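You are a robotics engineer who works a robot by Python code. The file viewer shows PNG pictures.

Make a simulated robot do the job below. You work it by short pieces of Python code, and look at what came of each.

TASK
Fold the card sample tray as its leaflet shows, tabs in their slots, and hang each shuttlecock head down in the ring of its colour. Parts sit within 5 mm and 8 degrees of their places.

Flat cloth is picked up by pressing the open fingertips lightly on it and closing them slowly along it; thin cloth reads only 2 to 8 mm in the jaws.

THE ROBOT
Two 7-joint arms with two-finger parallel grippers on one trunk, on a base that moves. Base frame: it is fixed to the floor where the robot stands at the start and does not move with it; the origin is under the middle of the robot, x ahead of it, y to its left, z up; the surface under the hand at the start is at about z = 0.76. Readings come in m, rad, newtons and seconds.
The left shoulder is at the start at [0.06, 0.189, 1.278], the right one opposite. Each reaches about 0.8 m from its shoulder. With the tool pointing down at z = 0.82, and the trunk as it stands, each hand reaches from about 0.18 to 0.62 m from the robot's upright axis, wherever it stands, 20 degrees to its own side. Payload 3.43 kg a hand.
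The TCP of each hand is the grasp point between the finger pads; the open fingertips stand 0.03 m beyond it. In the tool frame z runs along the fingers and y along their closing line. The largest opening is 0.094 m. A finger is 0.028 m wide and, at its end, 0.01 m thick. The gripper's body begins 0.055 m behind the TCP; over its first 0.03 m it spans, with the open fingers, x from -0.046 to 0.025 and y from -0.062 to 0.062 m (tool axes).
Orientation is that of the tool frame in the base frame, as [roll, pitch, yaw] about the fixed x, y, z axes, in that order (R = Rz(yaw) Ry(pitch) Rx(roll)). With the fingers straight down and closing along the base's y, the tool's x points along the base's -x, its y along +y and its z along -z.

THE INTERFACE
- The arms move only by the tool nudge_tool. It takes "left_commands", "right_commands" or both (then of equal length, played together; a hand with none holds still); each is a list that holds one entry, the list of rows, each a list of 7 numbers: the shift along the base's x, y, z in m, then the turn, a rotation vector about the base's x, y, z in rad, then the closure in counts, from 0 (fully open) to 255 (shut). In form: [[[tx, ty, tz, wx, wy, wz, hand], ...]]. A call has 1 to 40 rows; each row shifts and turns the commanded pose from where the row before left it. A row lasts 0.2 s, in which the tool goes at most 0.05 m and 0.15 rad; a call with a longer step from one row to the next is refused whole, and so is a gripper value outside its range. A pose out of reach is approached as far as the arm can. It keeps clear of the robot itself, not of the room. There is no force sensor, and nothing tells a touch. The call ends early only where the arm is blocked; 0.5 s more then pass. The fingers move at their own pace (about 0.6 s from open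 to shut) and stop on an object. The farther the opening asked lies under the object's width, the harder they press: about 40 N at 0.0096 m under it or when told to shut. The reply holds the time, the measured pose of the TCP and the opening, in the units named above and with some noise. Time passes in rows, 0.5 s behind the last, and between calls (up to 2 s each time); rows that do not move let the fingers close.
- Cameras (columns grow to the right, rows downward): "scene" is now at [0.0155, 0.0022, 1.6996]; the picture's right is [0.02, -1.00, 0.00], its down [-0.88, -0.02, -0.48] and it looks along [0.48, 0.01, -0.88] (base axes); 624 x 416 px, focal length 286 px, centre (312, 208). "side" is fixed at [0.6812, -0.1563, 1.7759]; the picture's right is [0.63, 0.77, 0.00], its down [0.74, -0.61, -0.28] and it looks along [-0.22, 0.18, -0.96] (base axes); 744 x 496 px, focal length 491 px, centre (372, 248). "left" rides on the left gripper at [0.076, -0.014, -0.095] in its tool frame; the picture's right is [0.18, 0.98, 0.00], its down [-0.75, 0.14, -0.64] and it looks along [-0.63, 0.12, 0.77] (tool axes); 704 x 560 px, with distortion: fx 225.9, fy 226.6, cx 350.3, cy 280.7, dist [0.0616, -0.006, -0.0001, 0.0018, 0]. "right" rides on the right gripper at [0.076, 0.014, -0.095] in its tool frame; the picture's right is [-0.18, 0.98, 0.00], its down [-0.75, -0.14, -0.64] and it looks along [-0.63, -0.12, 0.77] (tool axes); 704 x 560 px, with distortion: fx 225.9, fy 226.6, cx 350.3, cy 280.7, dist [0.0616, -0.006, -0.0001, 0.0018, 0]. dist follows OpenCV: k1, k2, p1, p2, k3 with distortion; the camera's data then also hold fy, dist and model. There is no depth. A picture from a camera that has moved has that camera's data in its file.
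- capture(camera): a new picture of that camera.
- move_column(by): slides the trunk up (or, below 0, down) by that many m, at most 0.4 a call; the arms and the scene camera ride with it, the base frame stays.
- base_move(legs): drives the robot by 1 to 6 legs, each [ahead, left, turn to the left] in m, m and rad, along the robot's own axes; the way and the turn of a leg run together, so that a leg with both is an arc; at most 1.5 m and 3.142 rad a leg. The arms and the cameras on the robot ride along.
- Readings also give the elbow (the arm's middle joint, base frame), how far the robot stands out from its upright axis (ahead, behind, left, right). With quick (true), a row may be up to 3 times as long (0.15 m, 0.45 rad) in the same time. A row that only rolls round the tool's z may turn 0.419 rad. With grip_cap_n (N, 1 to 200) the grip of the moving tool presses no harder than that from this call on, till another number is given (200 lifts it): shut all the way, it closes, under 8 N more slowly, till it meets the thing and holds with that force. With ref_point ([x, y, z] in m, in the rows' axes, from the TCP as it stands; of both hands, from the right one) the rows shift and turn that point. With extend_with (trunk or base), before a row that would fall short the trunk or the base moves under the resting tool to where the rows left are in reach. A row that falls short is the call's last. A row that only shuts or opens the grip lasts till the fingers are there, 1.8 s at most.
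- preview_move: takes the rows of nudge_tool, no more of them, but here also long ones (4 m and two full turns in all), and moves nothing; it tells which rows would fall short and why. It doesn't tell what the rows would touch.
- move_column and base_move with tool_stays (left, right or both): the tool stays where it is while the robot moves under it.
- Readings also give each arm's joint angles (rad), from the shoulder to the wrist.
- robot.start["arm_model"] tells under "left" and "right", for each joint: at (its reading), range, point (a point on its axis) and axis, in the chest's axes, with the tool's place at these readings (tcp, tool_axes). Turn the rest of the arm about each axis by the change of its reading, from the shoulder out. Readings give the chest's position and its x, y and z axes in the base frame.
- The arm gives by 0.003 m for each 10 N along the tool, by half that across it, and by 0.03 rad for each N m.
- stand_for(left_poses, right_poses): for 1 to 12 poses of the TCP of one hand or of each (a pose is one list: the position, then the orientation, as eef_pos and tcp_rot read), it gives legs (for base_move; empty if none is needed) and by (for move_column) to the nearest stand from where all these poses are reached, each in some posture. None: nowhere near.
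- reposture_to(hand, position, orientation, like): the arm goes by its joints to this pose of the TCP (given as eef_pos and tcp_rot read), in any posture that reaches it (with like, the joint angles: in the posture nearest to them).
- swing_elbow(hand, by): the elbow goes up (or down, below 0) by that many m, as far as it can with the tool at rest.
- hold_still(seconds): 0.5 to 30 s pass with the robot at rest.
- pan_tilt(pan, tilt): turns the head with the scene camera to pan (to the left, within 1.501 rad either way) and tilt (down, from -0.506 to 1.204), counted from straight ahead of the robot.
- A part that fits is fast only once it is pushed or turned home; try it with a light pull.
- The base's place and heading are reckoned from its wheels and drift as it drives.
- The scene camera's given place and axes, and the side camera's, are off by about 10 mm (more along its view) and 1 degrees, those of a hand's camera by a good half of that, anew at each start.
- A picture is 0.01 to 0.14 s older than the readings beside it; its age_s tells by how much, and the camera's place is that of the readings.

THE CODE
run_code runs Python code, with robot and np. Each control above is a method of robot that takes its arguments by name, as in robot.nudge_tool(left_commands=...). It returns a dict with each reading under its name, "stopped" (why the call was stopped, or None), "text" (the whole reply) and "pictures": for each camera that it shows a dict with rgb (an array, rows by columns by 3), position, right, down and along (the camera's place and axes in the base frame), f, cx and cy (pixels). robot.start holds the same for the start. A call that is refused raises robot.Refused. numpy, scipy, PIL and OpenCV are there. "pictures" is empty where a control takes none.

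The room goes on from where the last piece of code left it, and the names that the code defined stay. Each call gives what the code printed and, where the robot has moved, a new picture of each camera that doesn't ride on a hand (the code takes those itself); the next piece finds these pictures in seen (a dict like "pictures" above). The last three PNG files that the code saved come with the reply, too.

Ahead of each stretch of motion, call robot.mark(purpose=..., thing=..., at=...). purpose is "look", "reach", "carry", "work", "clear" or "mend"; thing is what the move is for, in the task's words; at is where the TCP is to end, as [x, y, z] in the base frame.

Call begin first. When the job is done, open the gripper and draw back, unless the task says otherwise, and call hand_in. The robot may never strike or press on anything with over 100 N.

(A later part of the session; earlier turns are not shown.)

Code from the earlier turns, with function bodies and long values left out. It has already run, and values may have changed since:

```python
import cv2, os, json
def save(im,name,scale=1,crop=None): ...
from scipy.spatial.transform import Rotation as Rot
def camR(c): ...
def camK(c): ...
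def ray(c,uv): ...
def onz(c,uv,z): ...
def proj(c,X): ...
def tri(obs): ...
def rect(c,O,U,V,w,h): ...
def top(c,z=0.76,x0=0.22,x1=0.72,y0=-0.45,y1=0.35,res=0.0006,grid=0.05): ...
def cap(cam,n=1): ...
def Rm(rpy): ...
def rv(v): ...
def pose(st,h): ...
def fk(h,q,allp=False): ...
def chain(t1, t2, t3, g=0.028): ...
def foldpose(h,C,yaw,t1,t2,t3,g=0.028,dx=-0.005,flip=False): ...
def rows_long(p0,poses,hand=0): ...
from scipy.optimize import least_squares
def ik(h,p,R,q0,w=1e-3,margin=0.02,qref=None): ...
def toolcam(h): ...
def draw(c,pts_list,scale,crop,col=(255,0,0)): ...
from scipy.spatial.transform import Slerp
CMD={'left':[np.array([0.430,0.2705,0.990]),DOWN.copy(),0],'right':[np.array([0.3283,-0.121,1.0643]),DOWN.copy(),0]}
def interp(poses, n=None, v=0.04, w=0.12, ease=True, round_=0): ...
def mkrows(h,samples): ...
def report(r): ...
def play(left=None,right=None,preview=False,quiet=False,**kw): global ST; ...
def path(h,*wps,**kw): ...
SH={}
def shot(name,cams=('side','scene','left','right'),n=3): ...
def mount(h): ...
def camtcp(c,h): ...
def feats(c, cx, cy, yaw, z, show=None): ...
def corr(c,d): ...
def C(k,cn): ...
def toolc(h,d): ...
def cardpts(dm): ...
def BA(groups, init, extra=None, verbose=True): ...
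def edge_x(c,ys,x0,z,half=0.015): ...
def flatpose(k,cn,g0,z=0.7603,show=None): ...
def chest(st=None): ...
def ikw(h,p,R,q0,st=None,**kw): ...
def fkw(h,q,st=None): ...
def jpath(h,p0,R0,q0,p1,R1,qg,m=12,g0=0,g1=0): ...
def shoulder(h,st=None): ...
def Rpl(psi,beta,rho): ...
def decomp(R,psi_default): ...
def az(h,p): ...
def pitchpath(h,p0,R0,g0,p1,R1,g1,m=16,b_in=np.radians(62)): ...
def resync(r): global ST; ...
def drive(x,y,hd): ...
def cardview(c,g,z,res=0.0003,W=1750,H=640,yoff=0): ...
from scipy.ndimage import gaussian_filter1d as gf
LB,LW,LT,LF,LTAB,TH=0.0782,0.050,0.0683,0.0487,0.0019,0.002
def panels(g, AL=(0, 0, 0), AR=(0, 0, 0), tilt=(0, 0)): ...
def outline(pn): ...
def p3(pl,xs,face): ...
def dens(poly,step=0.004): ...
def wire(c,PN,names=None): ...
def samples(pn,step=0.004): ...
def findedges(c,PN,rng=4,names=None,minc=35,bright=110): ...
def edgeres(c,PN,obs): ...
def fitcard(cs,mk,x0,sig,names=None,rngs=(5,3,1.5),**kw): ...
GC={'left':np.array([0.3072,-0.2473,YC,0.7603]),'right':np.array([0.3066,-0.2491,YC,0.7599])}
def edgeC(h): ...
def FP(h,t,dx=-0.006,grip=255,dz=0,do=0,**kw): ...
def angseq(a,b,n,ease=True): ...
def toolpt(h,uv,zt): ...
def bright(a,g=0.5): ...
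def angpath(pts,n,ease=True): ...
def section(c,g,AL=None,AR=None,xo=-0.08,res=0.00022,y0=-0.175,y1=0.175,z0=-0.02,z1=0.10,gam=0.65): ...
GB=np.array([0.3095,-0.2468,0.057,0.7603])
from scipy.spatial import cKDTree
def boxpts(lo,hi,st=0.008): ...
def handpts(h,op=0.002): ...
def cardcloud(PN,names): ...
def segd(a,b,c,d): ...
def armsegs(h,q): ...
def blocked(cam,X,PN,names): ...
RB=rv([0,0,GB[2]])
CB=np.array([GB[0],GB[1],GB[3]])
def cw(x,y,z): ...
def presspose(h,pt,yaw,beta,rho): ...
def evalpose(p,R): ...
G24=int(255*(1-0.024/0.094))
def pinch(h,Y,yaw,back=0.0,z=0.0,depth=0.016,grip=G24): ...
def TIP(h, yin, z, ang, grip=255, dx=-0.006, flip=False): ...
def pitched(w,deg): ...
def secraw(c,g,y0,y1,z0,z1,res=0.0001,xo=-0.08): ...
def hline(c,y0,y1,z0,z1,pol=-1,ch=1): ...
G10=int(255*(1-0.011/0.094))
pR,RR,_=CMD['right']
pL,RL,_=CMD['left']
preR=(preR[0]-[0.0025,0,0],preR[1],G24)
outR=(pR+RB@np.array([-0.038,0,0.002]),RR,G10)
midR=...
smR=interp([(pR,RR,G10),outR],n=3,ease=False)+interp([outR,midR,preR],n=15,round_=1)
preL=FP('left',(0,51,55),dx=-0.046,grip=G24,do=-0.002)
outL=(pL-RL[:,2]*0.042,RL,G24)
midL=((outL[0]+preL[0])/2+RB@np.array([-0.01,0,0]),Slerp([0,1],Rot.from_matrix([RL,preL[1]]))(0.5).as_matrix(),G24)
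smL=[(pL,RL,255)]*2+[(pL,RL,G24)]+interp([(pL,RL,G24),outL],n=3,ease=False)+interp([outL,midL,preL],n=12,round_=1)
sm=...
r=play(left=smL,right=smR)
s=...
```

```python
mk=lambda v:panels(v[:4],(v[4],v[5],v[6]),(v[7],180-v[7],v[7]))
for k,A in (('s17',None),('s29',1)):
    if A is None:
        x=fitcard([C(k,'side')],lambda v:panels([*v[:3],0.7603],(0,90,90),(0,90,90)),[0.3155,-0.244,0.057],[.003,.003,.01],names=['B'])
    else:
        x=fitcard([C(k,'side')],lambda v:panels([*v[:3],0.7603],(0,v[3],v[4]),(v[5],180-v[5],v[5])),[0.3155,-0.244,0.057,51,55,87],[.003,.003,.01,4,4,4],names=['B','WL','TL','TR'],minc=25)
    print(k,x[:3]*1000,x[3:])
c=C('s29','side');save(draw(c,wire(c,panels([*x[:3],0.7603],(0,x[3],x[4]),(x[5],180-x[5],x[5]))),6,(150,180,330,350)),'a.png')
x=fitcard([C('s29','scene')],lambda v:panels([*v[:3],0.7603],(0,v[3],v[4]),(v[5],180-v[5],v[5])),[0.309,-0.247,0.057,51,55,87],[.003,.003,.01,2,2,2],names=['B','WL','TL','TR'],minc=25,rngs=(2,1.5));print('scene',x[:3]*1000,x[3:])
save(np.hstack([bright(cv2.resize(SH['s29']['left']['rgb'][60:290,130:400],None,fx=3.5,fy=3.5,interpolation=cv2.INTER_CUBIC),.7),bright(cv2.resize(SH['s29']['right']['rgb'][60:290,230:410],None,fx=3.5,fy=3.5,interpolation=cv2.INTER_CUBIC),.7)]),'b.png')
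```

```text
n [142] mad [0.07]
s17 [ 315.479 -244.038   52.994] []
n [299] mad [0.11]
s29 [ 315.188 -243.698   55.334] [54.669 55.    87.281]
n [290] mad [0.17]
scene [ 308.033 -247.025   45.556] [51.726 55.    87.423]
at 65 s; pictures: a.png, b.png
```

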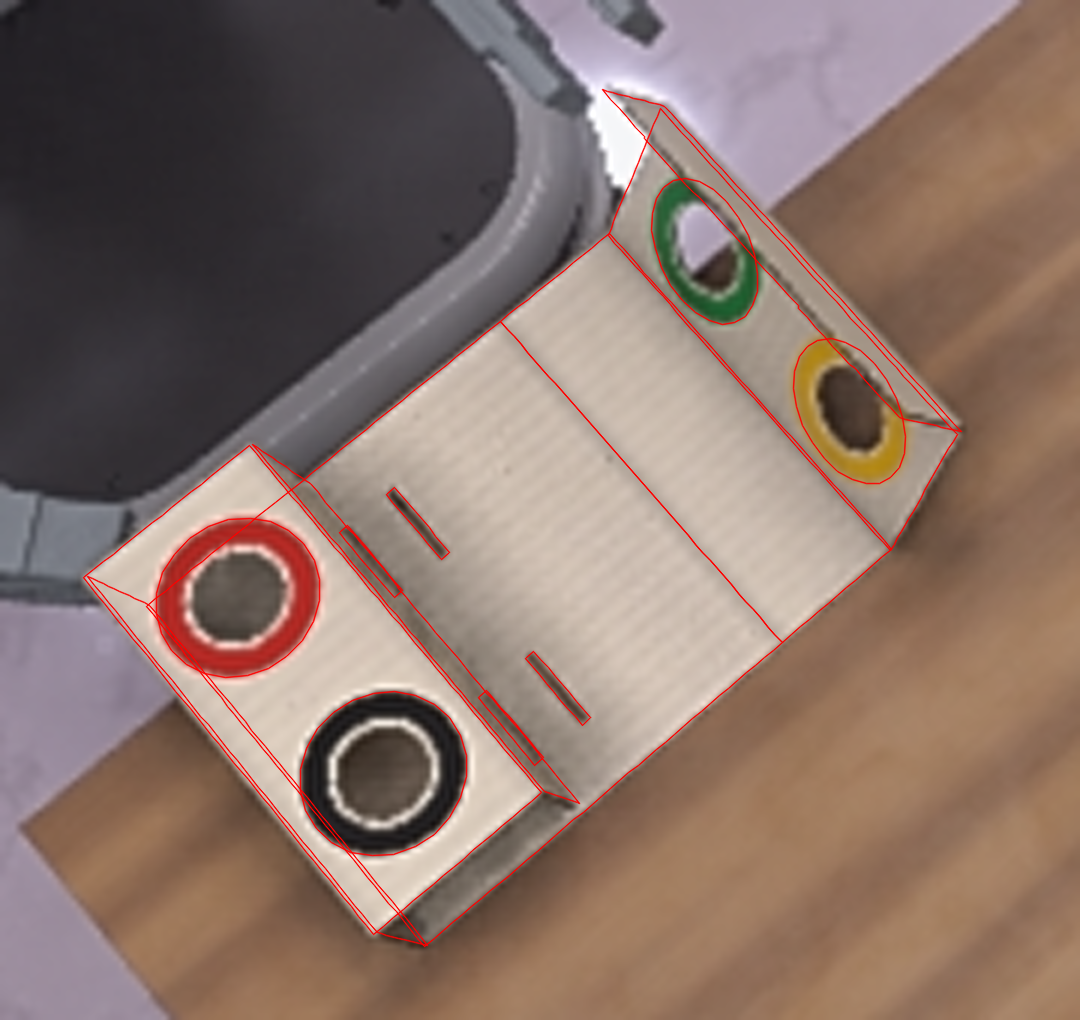

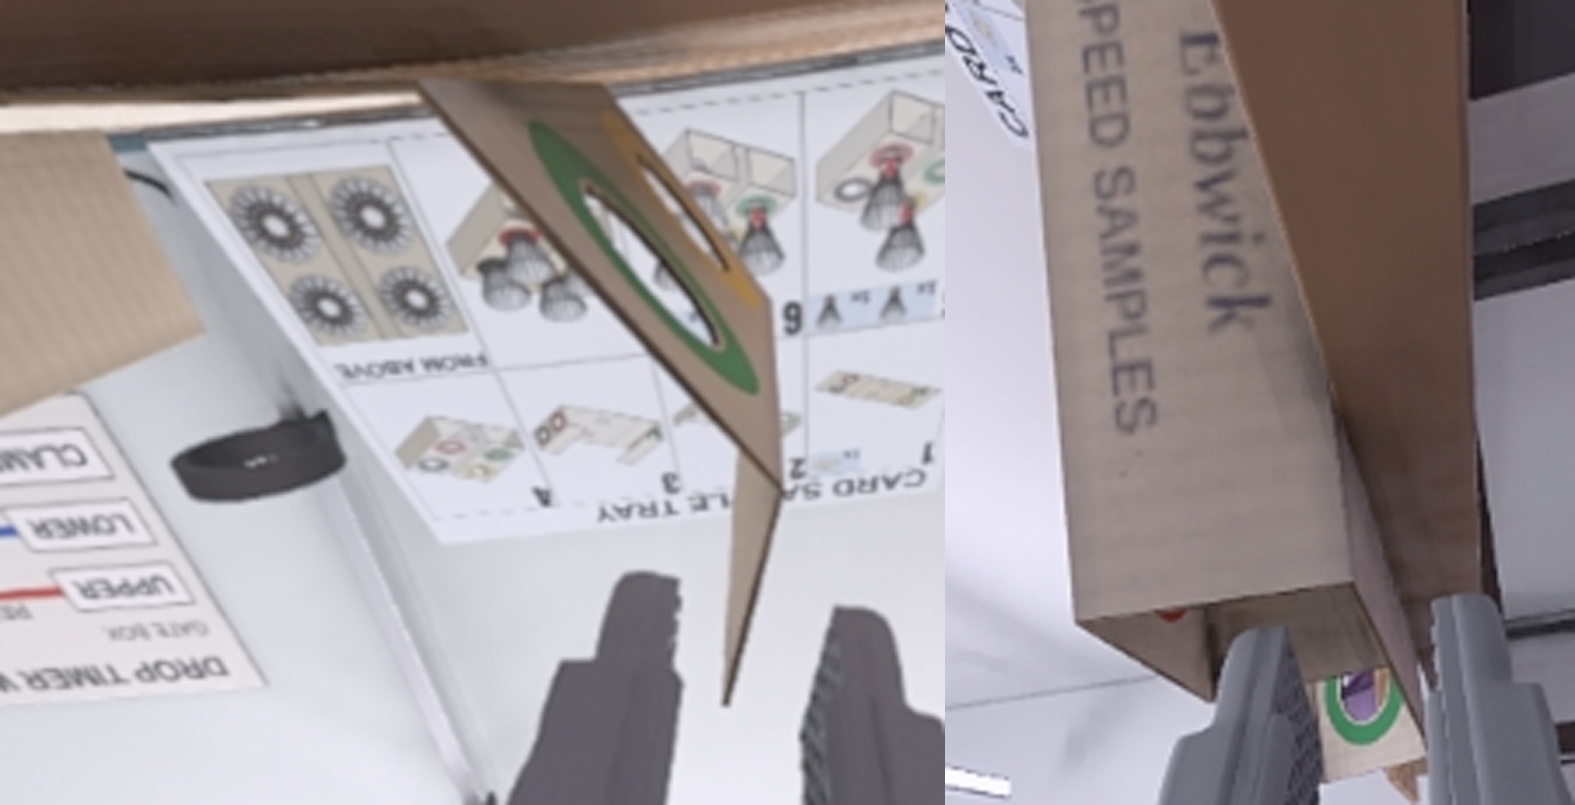

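```python
def ptfit(c,mk,x0,sig,pts):
    x0=np.array(x0,float);sig=np.array(sig,float)
    def f(v):
        PN=mk(v);return np.r_[np.concatenate([proj(c,p3(PN[pn],(x,s_),fc))[0]-uv for pn,x,s_,fc,uv in pts])/0.7,(v-x0)/sig]
    s=least_squares(f,x0,x_scale=sig);print('res px',np.round(s.fun[:2*len(pts)]*0.7,1));return s.x
zz=lambda p,o,k=3.5:(np.array(p,float)+0.5)/k-0.5+o
xr=ptfit(C('s29','right'),lambda v:panels(v[:4],(0,52,55),(87.3,92.7,87.3)),[0.3095,-0.2468,0.055,0.761],[.004,.004,.003,.004],
 [('WR',-.08,0,-1,zz((408,583),(230,60))),('WR',-.08,LW,-1,zz((131,621),(230,60))),('TR',-.08,LT,-1,zz((268,701),(230,60))),('WR',.08,LW,-1,(248.5,10.4))])
print('right',xr*1000,'tcp',camtcp(SH['s29']['right'],'right')[0]*1000)
xl=ptfit(C('s29','left'),lambda v:panels(v[:4],(v[4],v[5],v[6]),(87.3,92.7,87.3)),[0.3095,-0.2468,0.055,0.761,1,52,55],[.004,.004,.004,.004,2,5,5],
 [('TL',-.08,0,-1,zz((415,80),(130,60))),('TL',-.08,LT,-1,zz((782,487),(130,60))),('FL',-.077,LF,0,zz((726,706),(130,60))),('TL',.08,0,-1,zz((605,87),(130,60))),('TL',.08,LT,-1,zz((770,300),(130,60))),('FR',.08,0,-1,zz((205,328),(130,60)))])
print('left',xl[:4]*1000,xl[4:],'tcp',camtcp(SH['s29']['left'],'left')[0]*1000)
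```

```text
res px [-0.1 -0.5  0.6  0.  -1.5  0.9  0.5 -0.2]
right [ 305.826 -243.634   53.658  761.596] tcp [ 193.536 -342.835  760.339]
res px [ 0.2  0.6 -0.2 -0.1 -0.1  0.5 -0.7 -1.5  0.4 -0.4  0.5  0.1]
left [ 310.306 -247.306   52.634  762.057] [ 3.317 48.923 55.858] tcp [174.868 -92.166 840.569]
at 65 s; pictures: none, as the robot has not moved
```

```python
GB=np.array([0.3090,-0.2462,0.054,0.7603]);RB=rv([0,0,GB[2]]);CB=np.array([GB[0],GB[1],GB[3]])
GC['left']=np.array([0.3078,-0.2478,0.054,0.7624]);YC=0.054
ppR=pinch('right',0.0395,42,z=0.0009,depth=0.015);ppR=(ppR[0]-[0.0027,0,0],ppR[1],G24)
A0=(3.3,48.9,55.9)
gL=FP('left',A0,dx=-0.010,dz=0.0005,grip=G24)
robot.mark(purpose='reach',thing='card sample tray: left flap and base edge',at=list(map(float,gL[0])))
r=play(right=path('right',ppR,n=4)+[(ppR[0],ppR[1],255)]*3,left=path('left',gL,n=5)+[(gL[0],gL[1],255)]*2,grip_cap_n=20)
s=shot('s30',n=3)
save(np.hstack([bright(s[h]['rgb'],0.75) for h in ('left','right')]),'c.png',1.15);save(s['side'],'b.png',5,(110,170,340,370))
```

```text
t 68.3 stopped None
left pos [210.6 -91.3 846.2] err mm [ 1.4  0.3 -0.2] rot err deg [0.  0.2 0. ] open 0.0011 q [-0.147  0.506  1.361  1.457  0.152 -1.751 -0.29 ]
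right pos [ 223.6 -310.1  760.1] err mm [ 1.3  0.3 -1.1] rot err deg [-0.   0.1  0.2] open 0.0052 q [ 0.033  1.22   0.674  1.501 -0.787 -1.751 -1.749]
chest [-0.2442, -0.2755, 1.0604] base [-0.2445, -0.2762, 0.053]
at 68 s; pictures: scene, side, c.png, b.png
```

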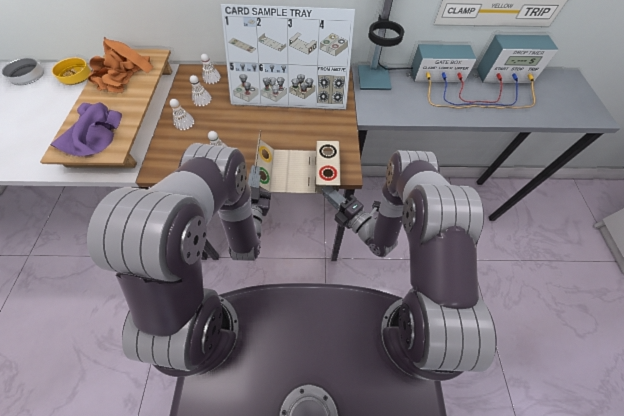

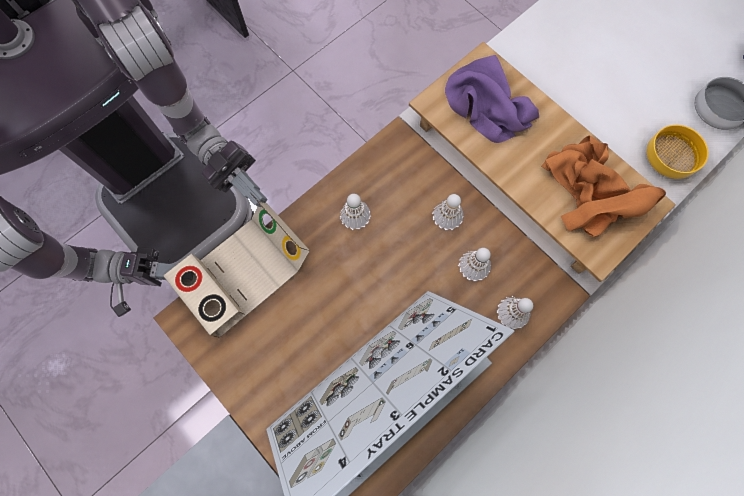

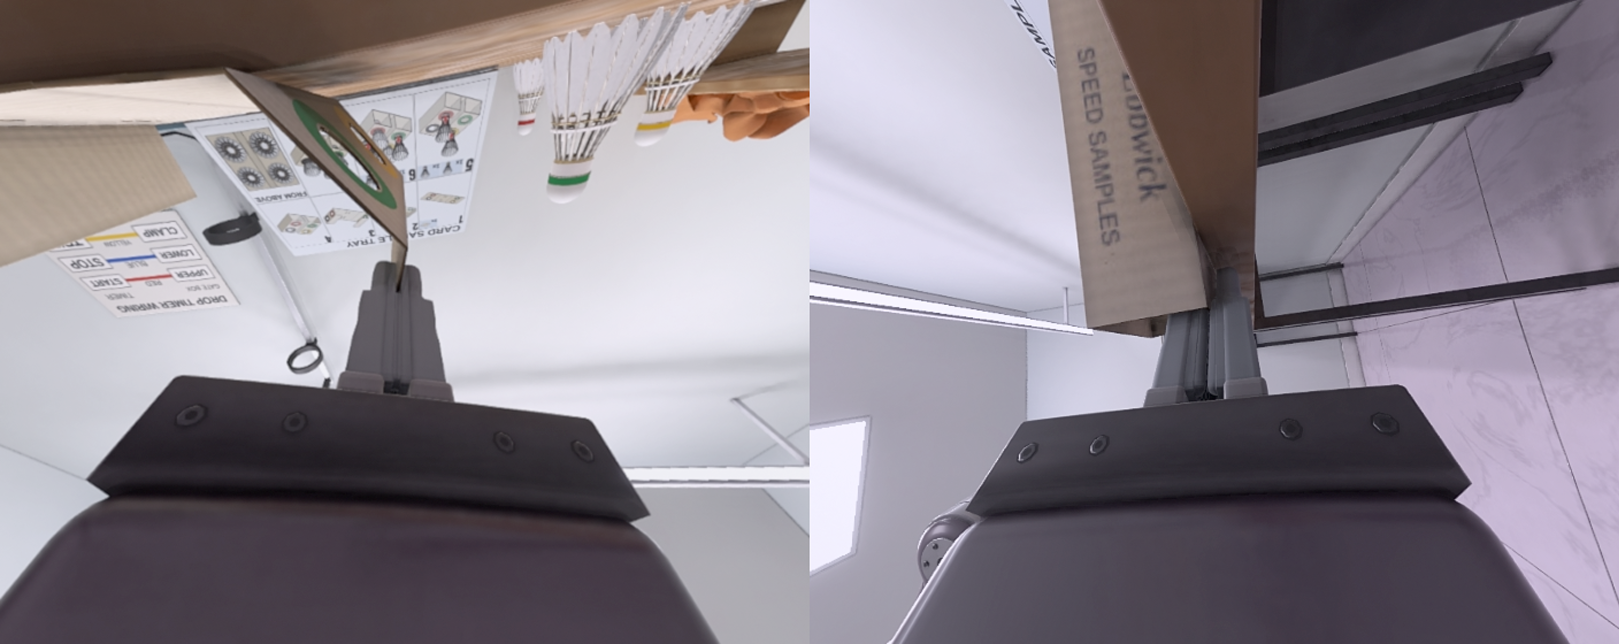

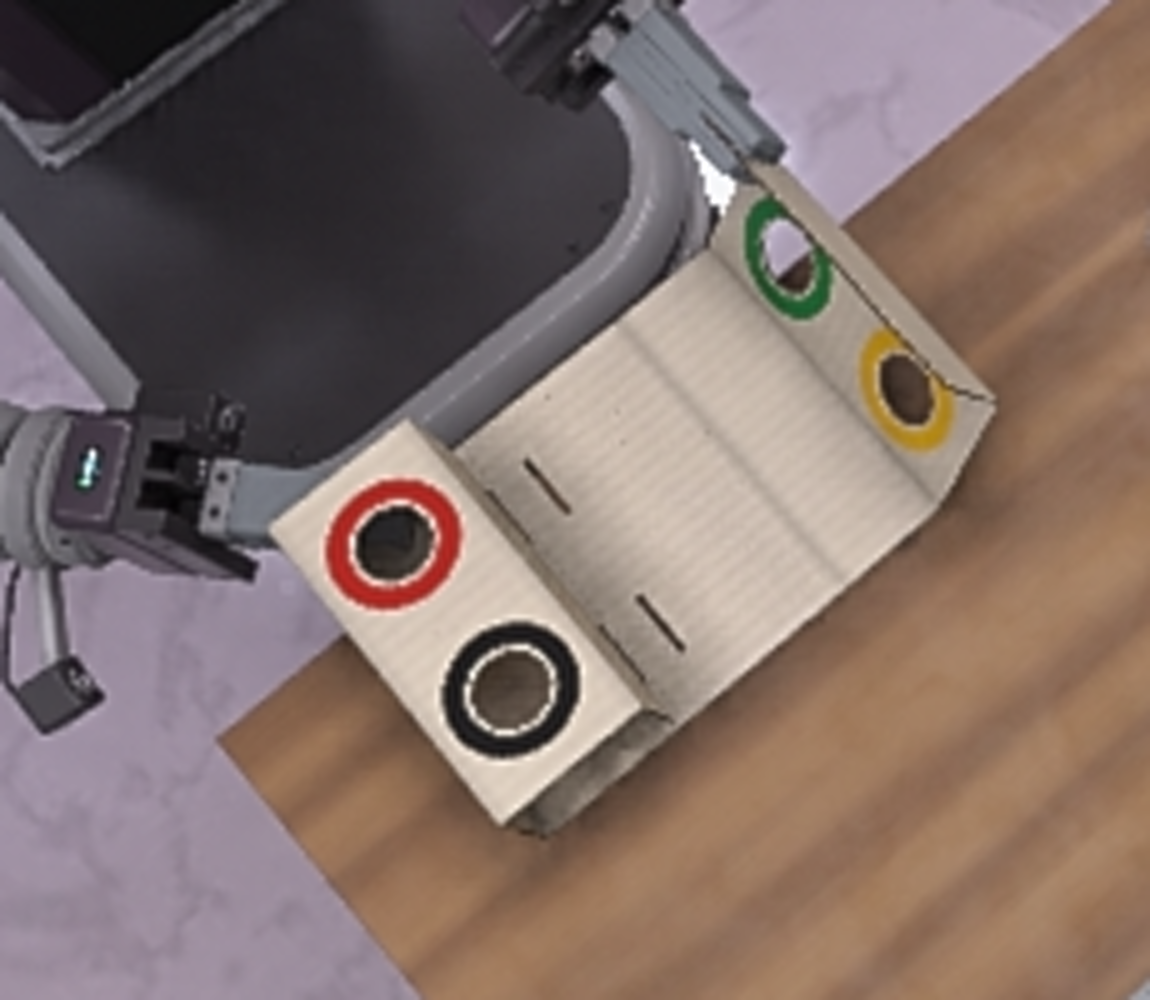

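```python
DXL=-0.010
robot.mark(purpose='work',thing='card sample tray: fold the left wall up, tabs to their slots',at=list(map(float,TIP('left',0.0103,0.011,270,dx=DXL)[0])))
sm=[FP('left',t,dx=DXL) for t in angpath([A0,(10,68,74),(25,86,88),(50,90,90),(76,90,90)],23,ease=False)]
sm=interp([tuple(CMD['left'])]+sm+[TIP('left',0.0105,0.013,264,dx=DXL),TIP('left',0.0103,0.011,270,dx=DXL)],n=25)
sm+=[sm[-1]]
pR=CMD['right']
r=play(left=sm,right=[(pR[0]+[0,0,0.0016],pR[1],255)])
if r:
    s=shot('s31',n=5)
    save(section(C('s31','left'),GB,(90,90,90),(87.3,92.7,87.3),y0=-0.05,y1=0.11,z0=-0.015,z1=0.085,res=0.00011,gam=0.8),'a.png')
    save(s['side'],'b.png',8,(150,220,290,350));save(np.hstack([bright(s[h]['rgb'],0.75) for h in ('left','right')]),'c.png',1.15)
    print(camtcp(s['left'],'left')[0]*1000-CMD['left'][0]*1000)
```

```text
t 73.8 stopped None
left pos [ 220.6 -242.3  795.1] err mm [ 3.2  0.1 -0.9] rot err deg [ 0.  -1.1  0.2] open 0.0006 q [-0.726  1.112  0.689  1.536  0.742 -1.738 -3.009]
right pos [ 222.4 -312.4  762.1] err mm [ 0.1 -2.  -0.7] rot err deg [0.4 0.  0.2] open 0.0054 q [ 0.037  1.227  0.674  1.494 -0.791 -1.754 -1.745]
chest [-0.2457, -0.2771, 1.0643] base [-0.2445, -0.2762, 0.053]
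[ 3.281  0.109 -1.754]
at 74 s; pictures: scene, side, a.png, b.png, c.png
```

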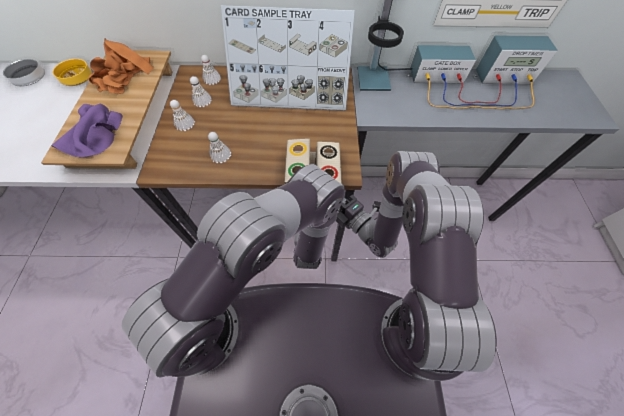

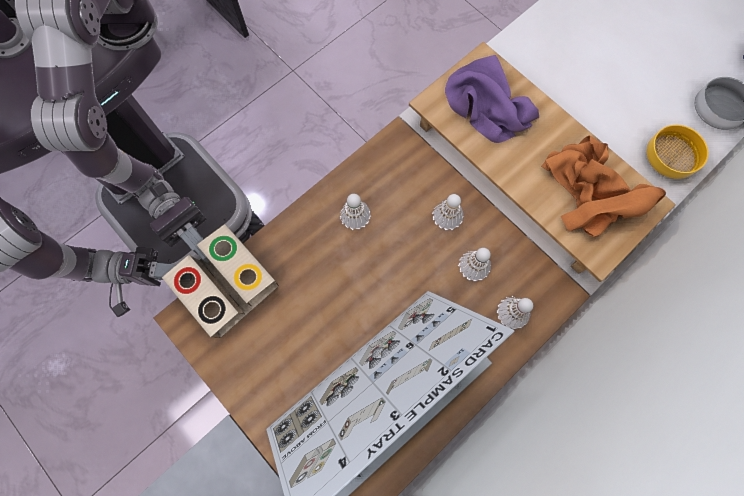

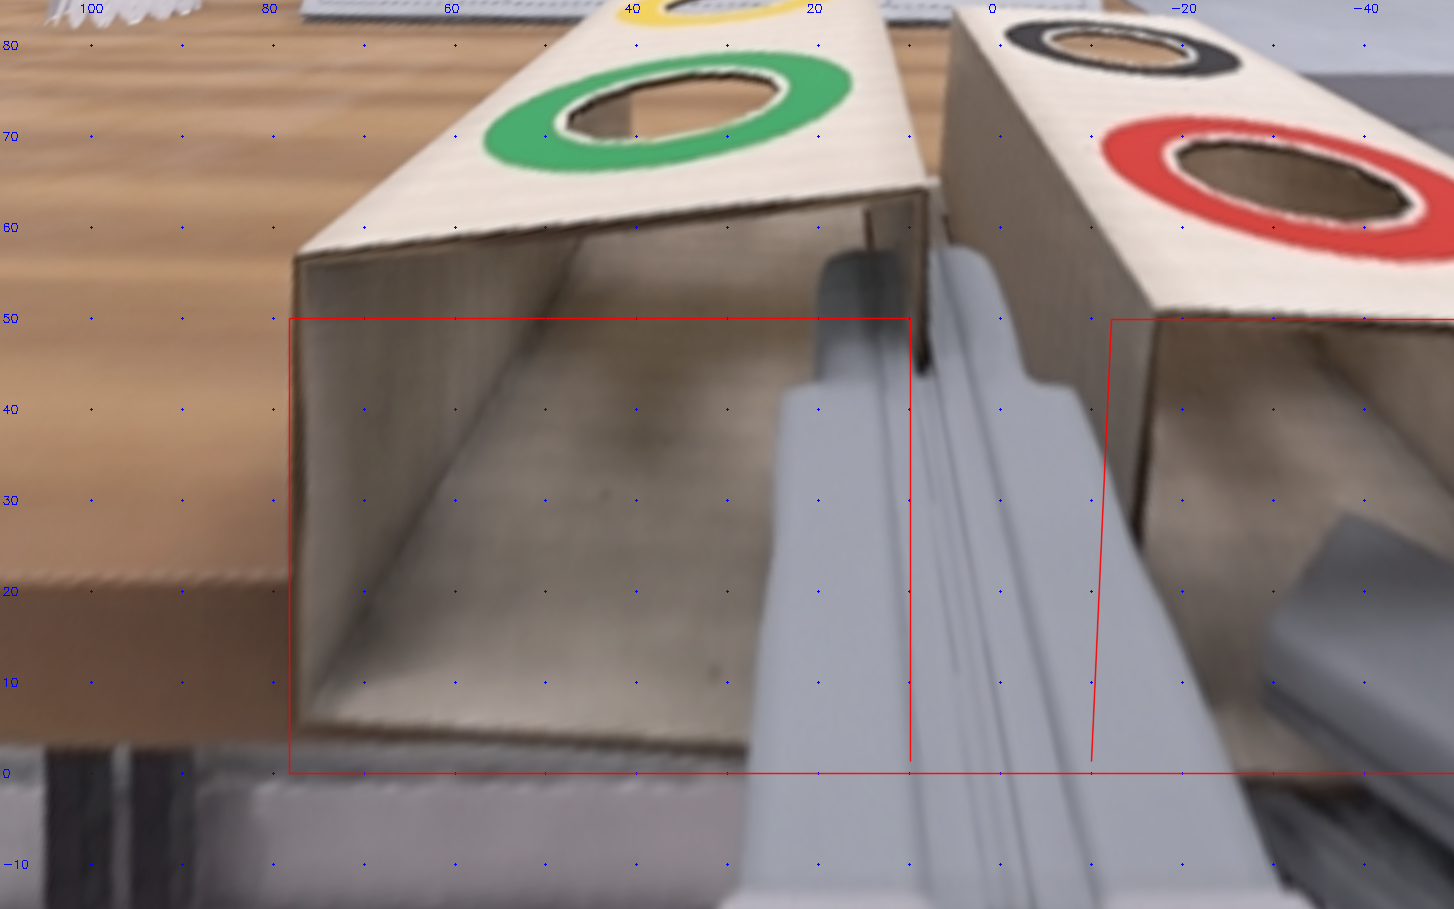

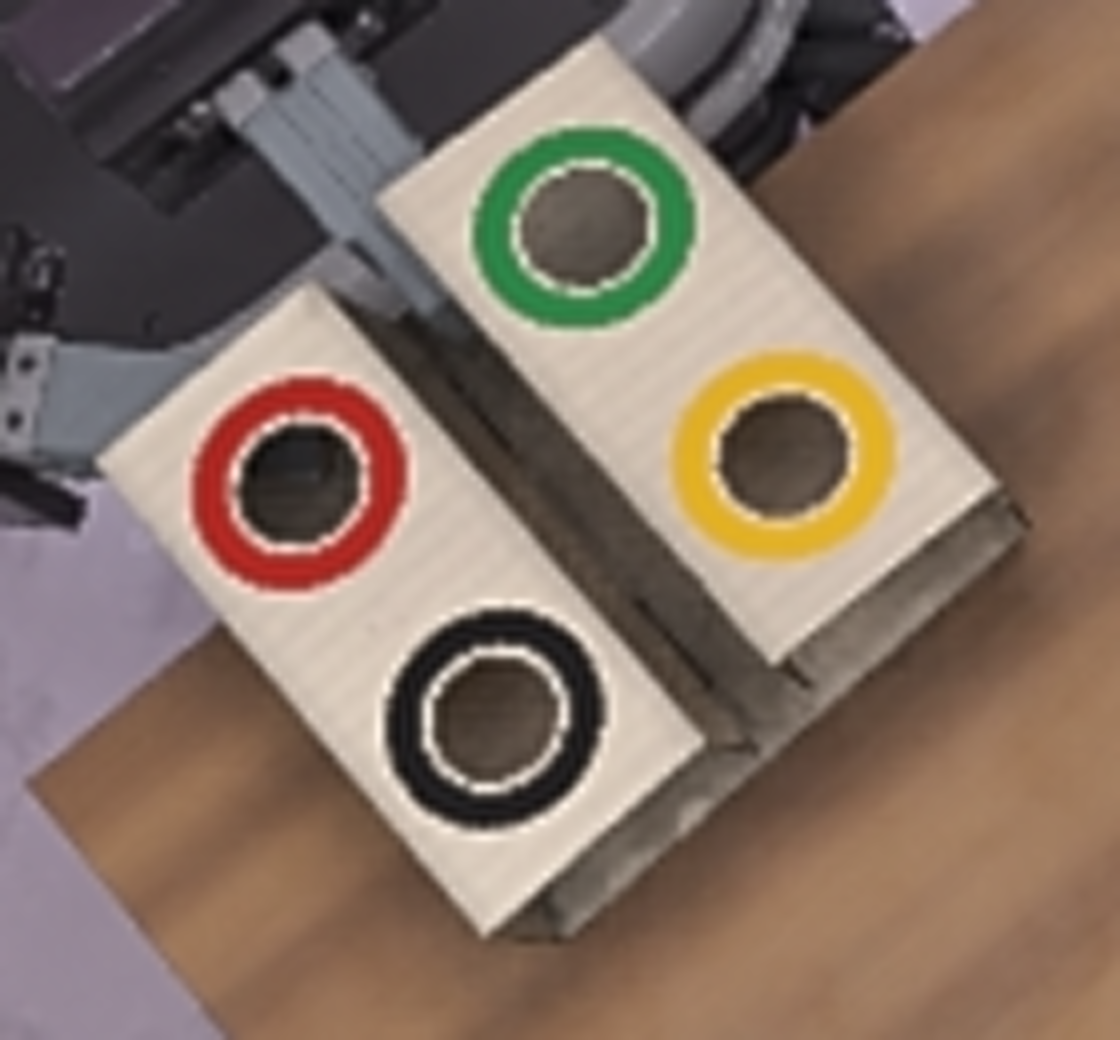

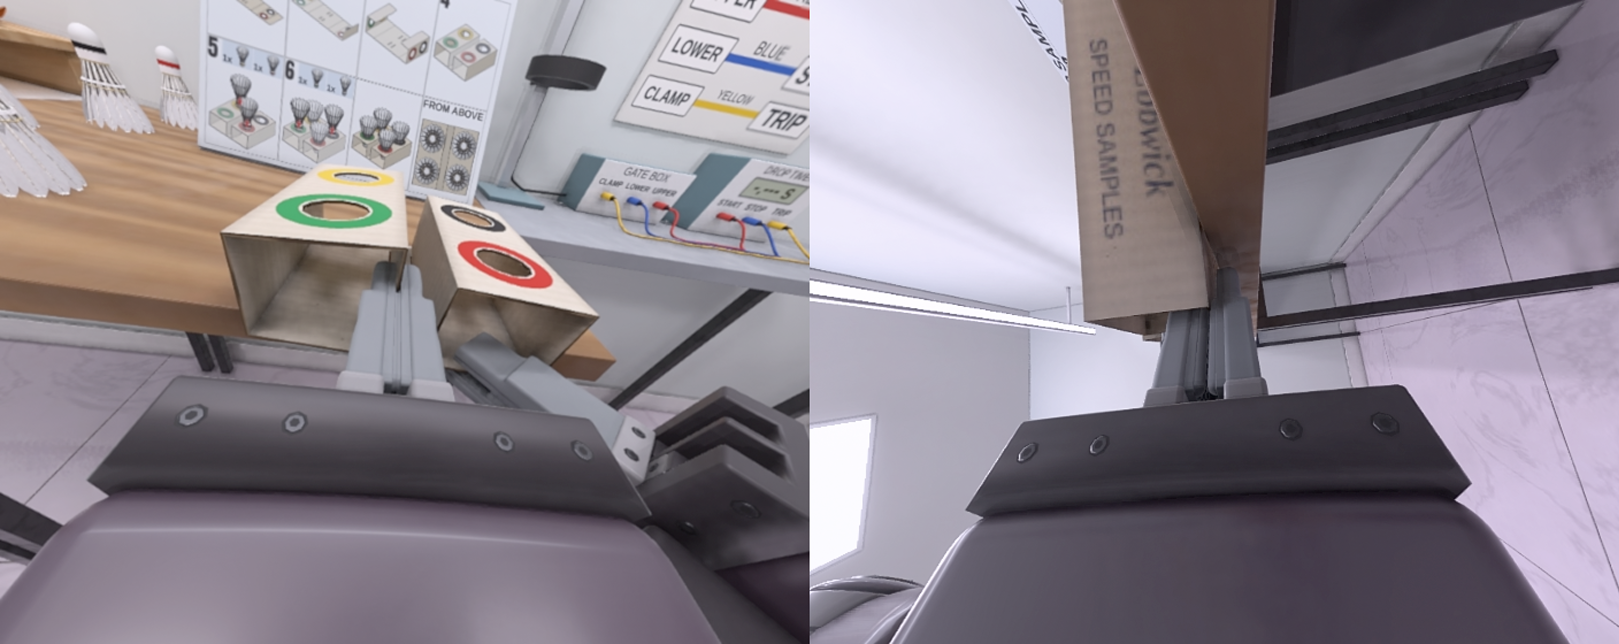

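```python
def mkf(v): return panels(v[:4],(v[6],v[7],v[8]),(v[9],180-v[9],v[9]),tilt=np.radians(v[4:6]))
c=C('s31','left')
x=fitcard([c],mkf,[0.309,-0.247,0.054,0.7605,3.2,0,87,87,96,87],[.003,.003,.01,.003,1,1.5,3,3,0.01,1.5],names=['TL','TR'],minc=25);print(x[:4]*1000,x[4:])
save(draw(c,wire(c,mkf(x)),3.5,(170,120,570,340)),'a.png')
p,R=camtcp(SH['s31']['left'],'left');PN=mkf(x);o,ex,u,n,L=PN['FL']
print('hinge axis in tool',R.T@ex,'hinge pt in tool',R.T@(o-0.08*ex-p)*1000)
for xx in (-0.04,0.04):
    hp=o+xx*ex; tip=hp-R[:,0]*(LF+LTAB); slot=p3(PN['B'],(xx,LB+0.01035),1)[0]
    print('tab - slot (card frame, mm)',RB.T@(tip-slot)*1000)
x2=fitcard([C('s31','side')],mkf,[0.315,-0.245,0.054,0.764,x[4],x[5],*x[6:]],[.003,.003,.01,.002,.5,.5,1,1,0.01,1],names=['TL','TR'],minc=25);print(x2[:4]*1000,x2[4:])
```

```text
n [104] mad [0.14]
[ 305.367 -247.048   56.623  762.714] [ 3.448  0.558 87.706 82.464 96.    87.056]
hinge axis in tool [-0.029 -0.003  1.   ] hinge pt in tool [31.428  0.471  5.51 ]
tab - slot (card frame, mm) [ 1.554 -1.201 10.071]
tab - slot (card frame, mm) [ 1.554 -1.201 10.071]
n [163] mad [0.08]
[ 313.683 -244.03    59.296  764.84 ] [ 3.631  0.673 87.222 82.613 96.    86.413]
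at 74 s; pictures: a.png
```

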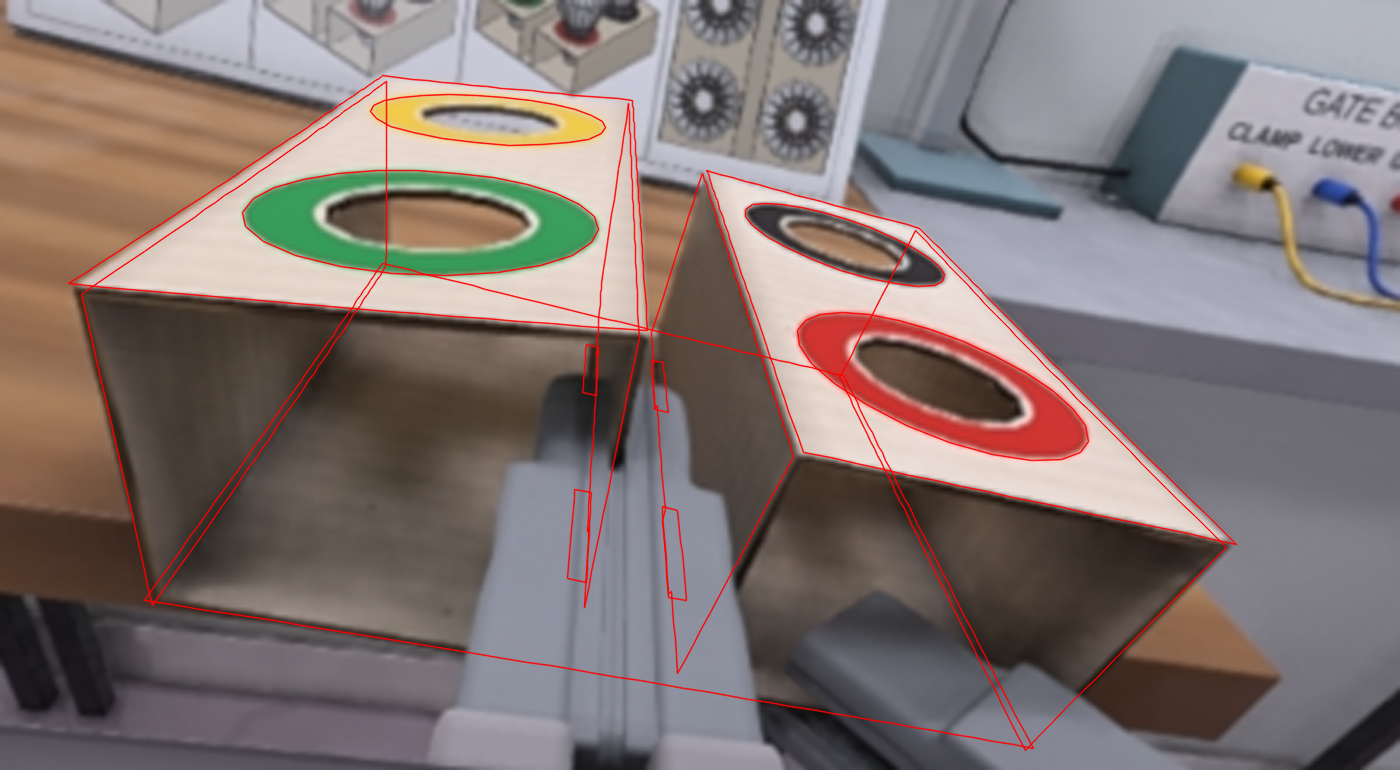

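```python
pR=CMD['right']
r=play(left=path('left',pitched(TIP('left',0.0112,0.002,270,dx=DXL),-0.9),n=4),right=[(pR[0]-[0,0,0.0007],pR[1],255)])
s=shot('s32',n=5)
save(section(C('s32','left'),GB,(90,90,90),(87.3,92.7,87.3),y0=-0.05,y1=0.11,z0=-0.015,z1=0.085,res=0.00011,gam=0.8),'a.png')
print(camtcp(s['left'],'left')[0]*1000-CMD['left'][0]*1000)
def tabfit(k,x0):
    c=C(k,'left');x=fitcard([c],mkf,x0,[.003,.003,.01,.003,1,1.5,3,3,0.01,1.5],names=['TL','TR'],minc=25);print(x[:4]*1000,x[4:])
    p,R=camtcp(SH[k]['left'],'left');PN=mkf(x);o,ex,u,n,L=PN['FL'];print('hinge axis in tool',R.T@ex,'hinge pt in tool',R.T@(o-0.08*ex-p)*1000)
    print('tab - slot',RB.T@(o-R[:,0]*(LF+LTAB)-p3(PN['B'],(0,LB+0.01035),1)[0])*1000);return x
x=tabfit('s32',[0.306,-0.247,0.056,0.7625,3.2,0.3,87.5,89,93,87])
```

```text
t 74.9 stopped None
left pos [ 219.9 -241.1  786.7] err mm [ 2.6  0.4 -0.3] rot err deg [ 0.1 -0.6  0.3] open 0.0006 q [-0.726  1.152  0.684  1.501  0.744 -1.744 -3.009]
right pos [ 222.5 -312.1  762.2] err mm [ 0.2 -1.7  0.1] rot err deg [0.1 0.  0. ] open 0.0055 q [ 0.033  1.229  0.674  1.492 -0.785 -1.752 -1.749]
chest [-0.2459, -0.277, 1.0641] base [-0.2445, -0.2762, 0.053]
[ 3.297  0.588 -2.275]
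n [141] mad [0.14]
[ 305.49  -245.67    58.887  761.623] [ 2.663  0.049 88.061 88.734 93.    87.112]
hinge axis in tool [-0.027 -0.002  1.   ] hinge pt in tool [31.113  0.56   5.309]
tab - slot [ 1.386 -1.071  2.212]
at 75 s; pictures: scene, side, a.png
```

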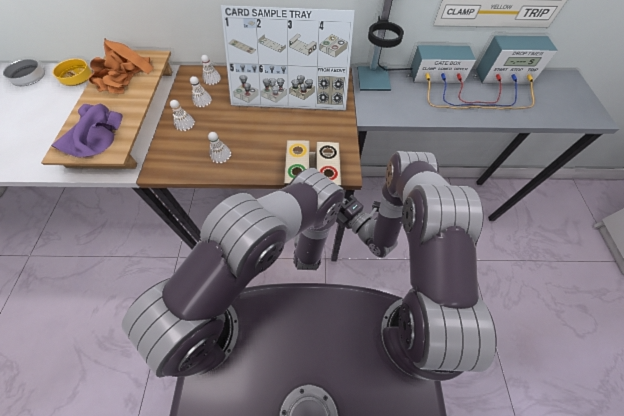

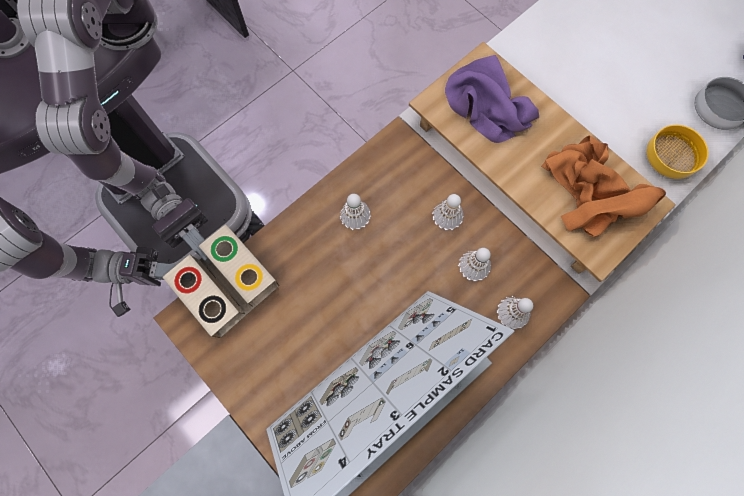

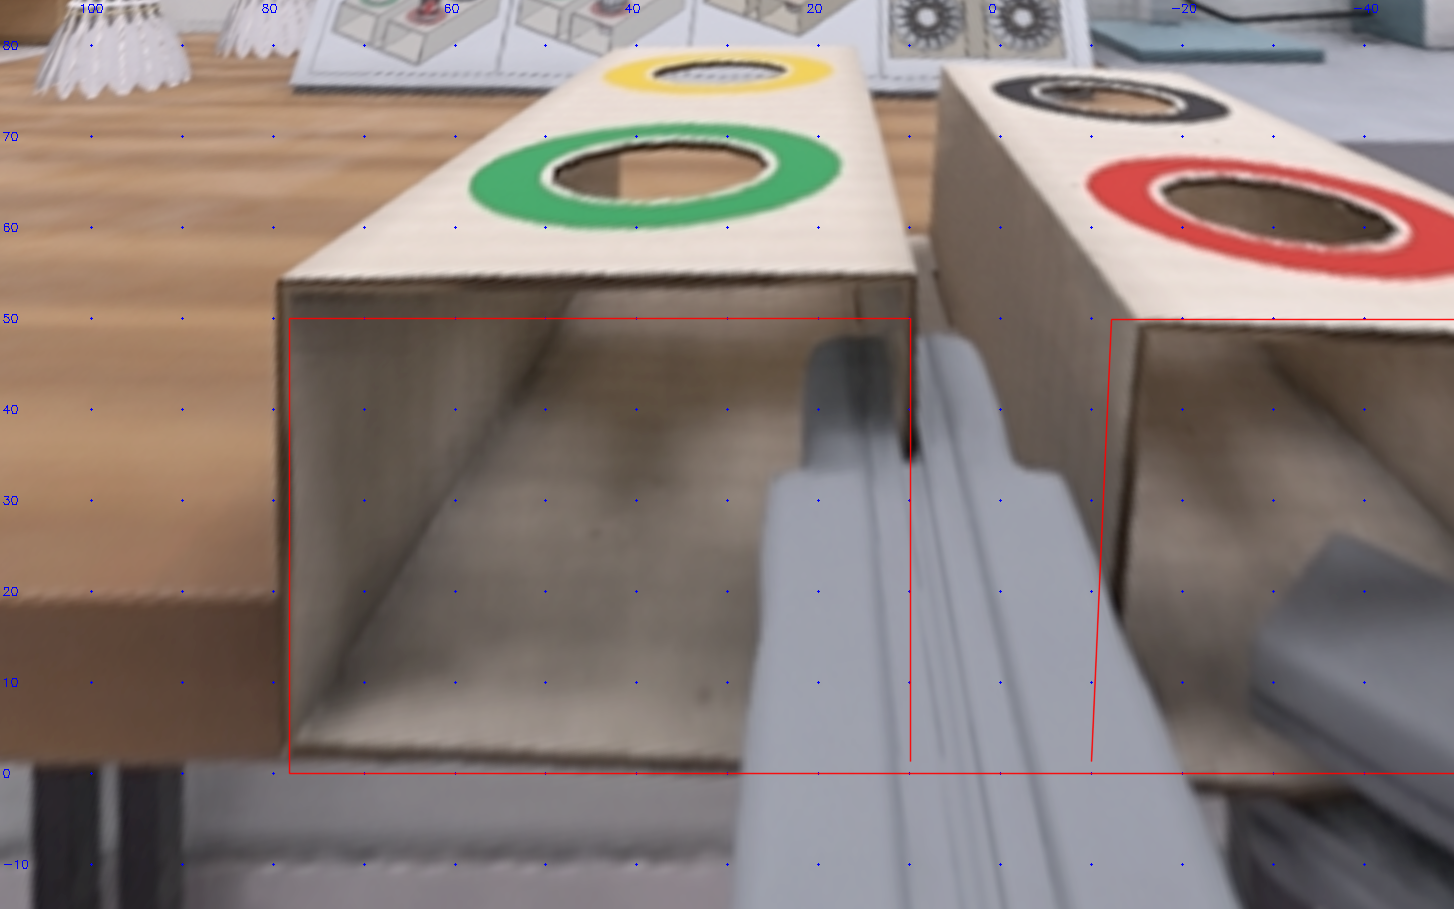

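```python
robot.mark(purpose='work',thing='card sample tray: press the left tabs into their slots',at=list(map(float,TIP('left',0.0117,-0.007,270,dx=DXL)[0])))
pR=CMD['right']
sm=[pitched(TIP('left',0.0117,z,270,dx=DXL),d) for z,d in ((0.001,-1.0),(-0.0015,-1.0),(-0.004,-0.8),(-0.006,-0.5),(-0.0075,-0.3),(-0.0075,-0.3),(-0.0075,-0.3))]
r=play(left=sm,right=[(pR[0],pR[1],255),(pR[0]-[0,0,0.0005],pR[1],255)],grip_cap_n=40)
s=shot('s33',n=5)
save(section(C('s33','left'),GB,(90,90,90),(87.3,92.7,87.3),y0=-0.05,y1=0.11,z0=-0.015,z1=0.085,res=0.00011,gam=0.8),'a.png')
save(s['side'],'b.png',8,(150,220,290,350))
print(camtcp(s['left'],'left')[0]*1000-CMD['left'][0]*1000)
x=tabfit('s33',[0.306,-0.246,0.058,0.760,0.3,0.,89,91,90,87])
```

```text
t 76.4 stopped None
left pos [ 220.5 -240.7  777.7] err mm [3.2 0.3 0.2] rot err deg [ 0.2 -1.2  0.3] open 0.0006 q [-0.723  1.183  0.681  1.475  0.74  -1.744 -3.011]
right pos [ 222.8 -311.6  761.8] err mm [ 0.5 -1.2  0.2] rot err deg [ 0.1  0.  -0. ] open 0.005 q [ 0.031  1.232  0.672  1.489 -0.782 -1.752 -1.745]
chest [-0.2463, -0.2762, 1.0637] base [-0.2445, -0.2762, 0.053]
[ 4.024 -0.042 -0.582]
n [145] mad [0.13]
[ 306.2   -246.154   59.973  758.461] [ 0.075  0.053 90.212 90.118 90.    87.029]
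hinge axis in tool [-0.027 -0.002  1.   ] hinge pt in tool [31.108  0.535  5.283]
tab - slot [ 1.381 -0.659 -1.978]
at 76 s; pictures: scene, side, a.png, b.png
```

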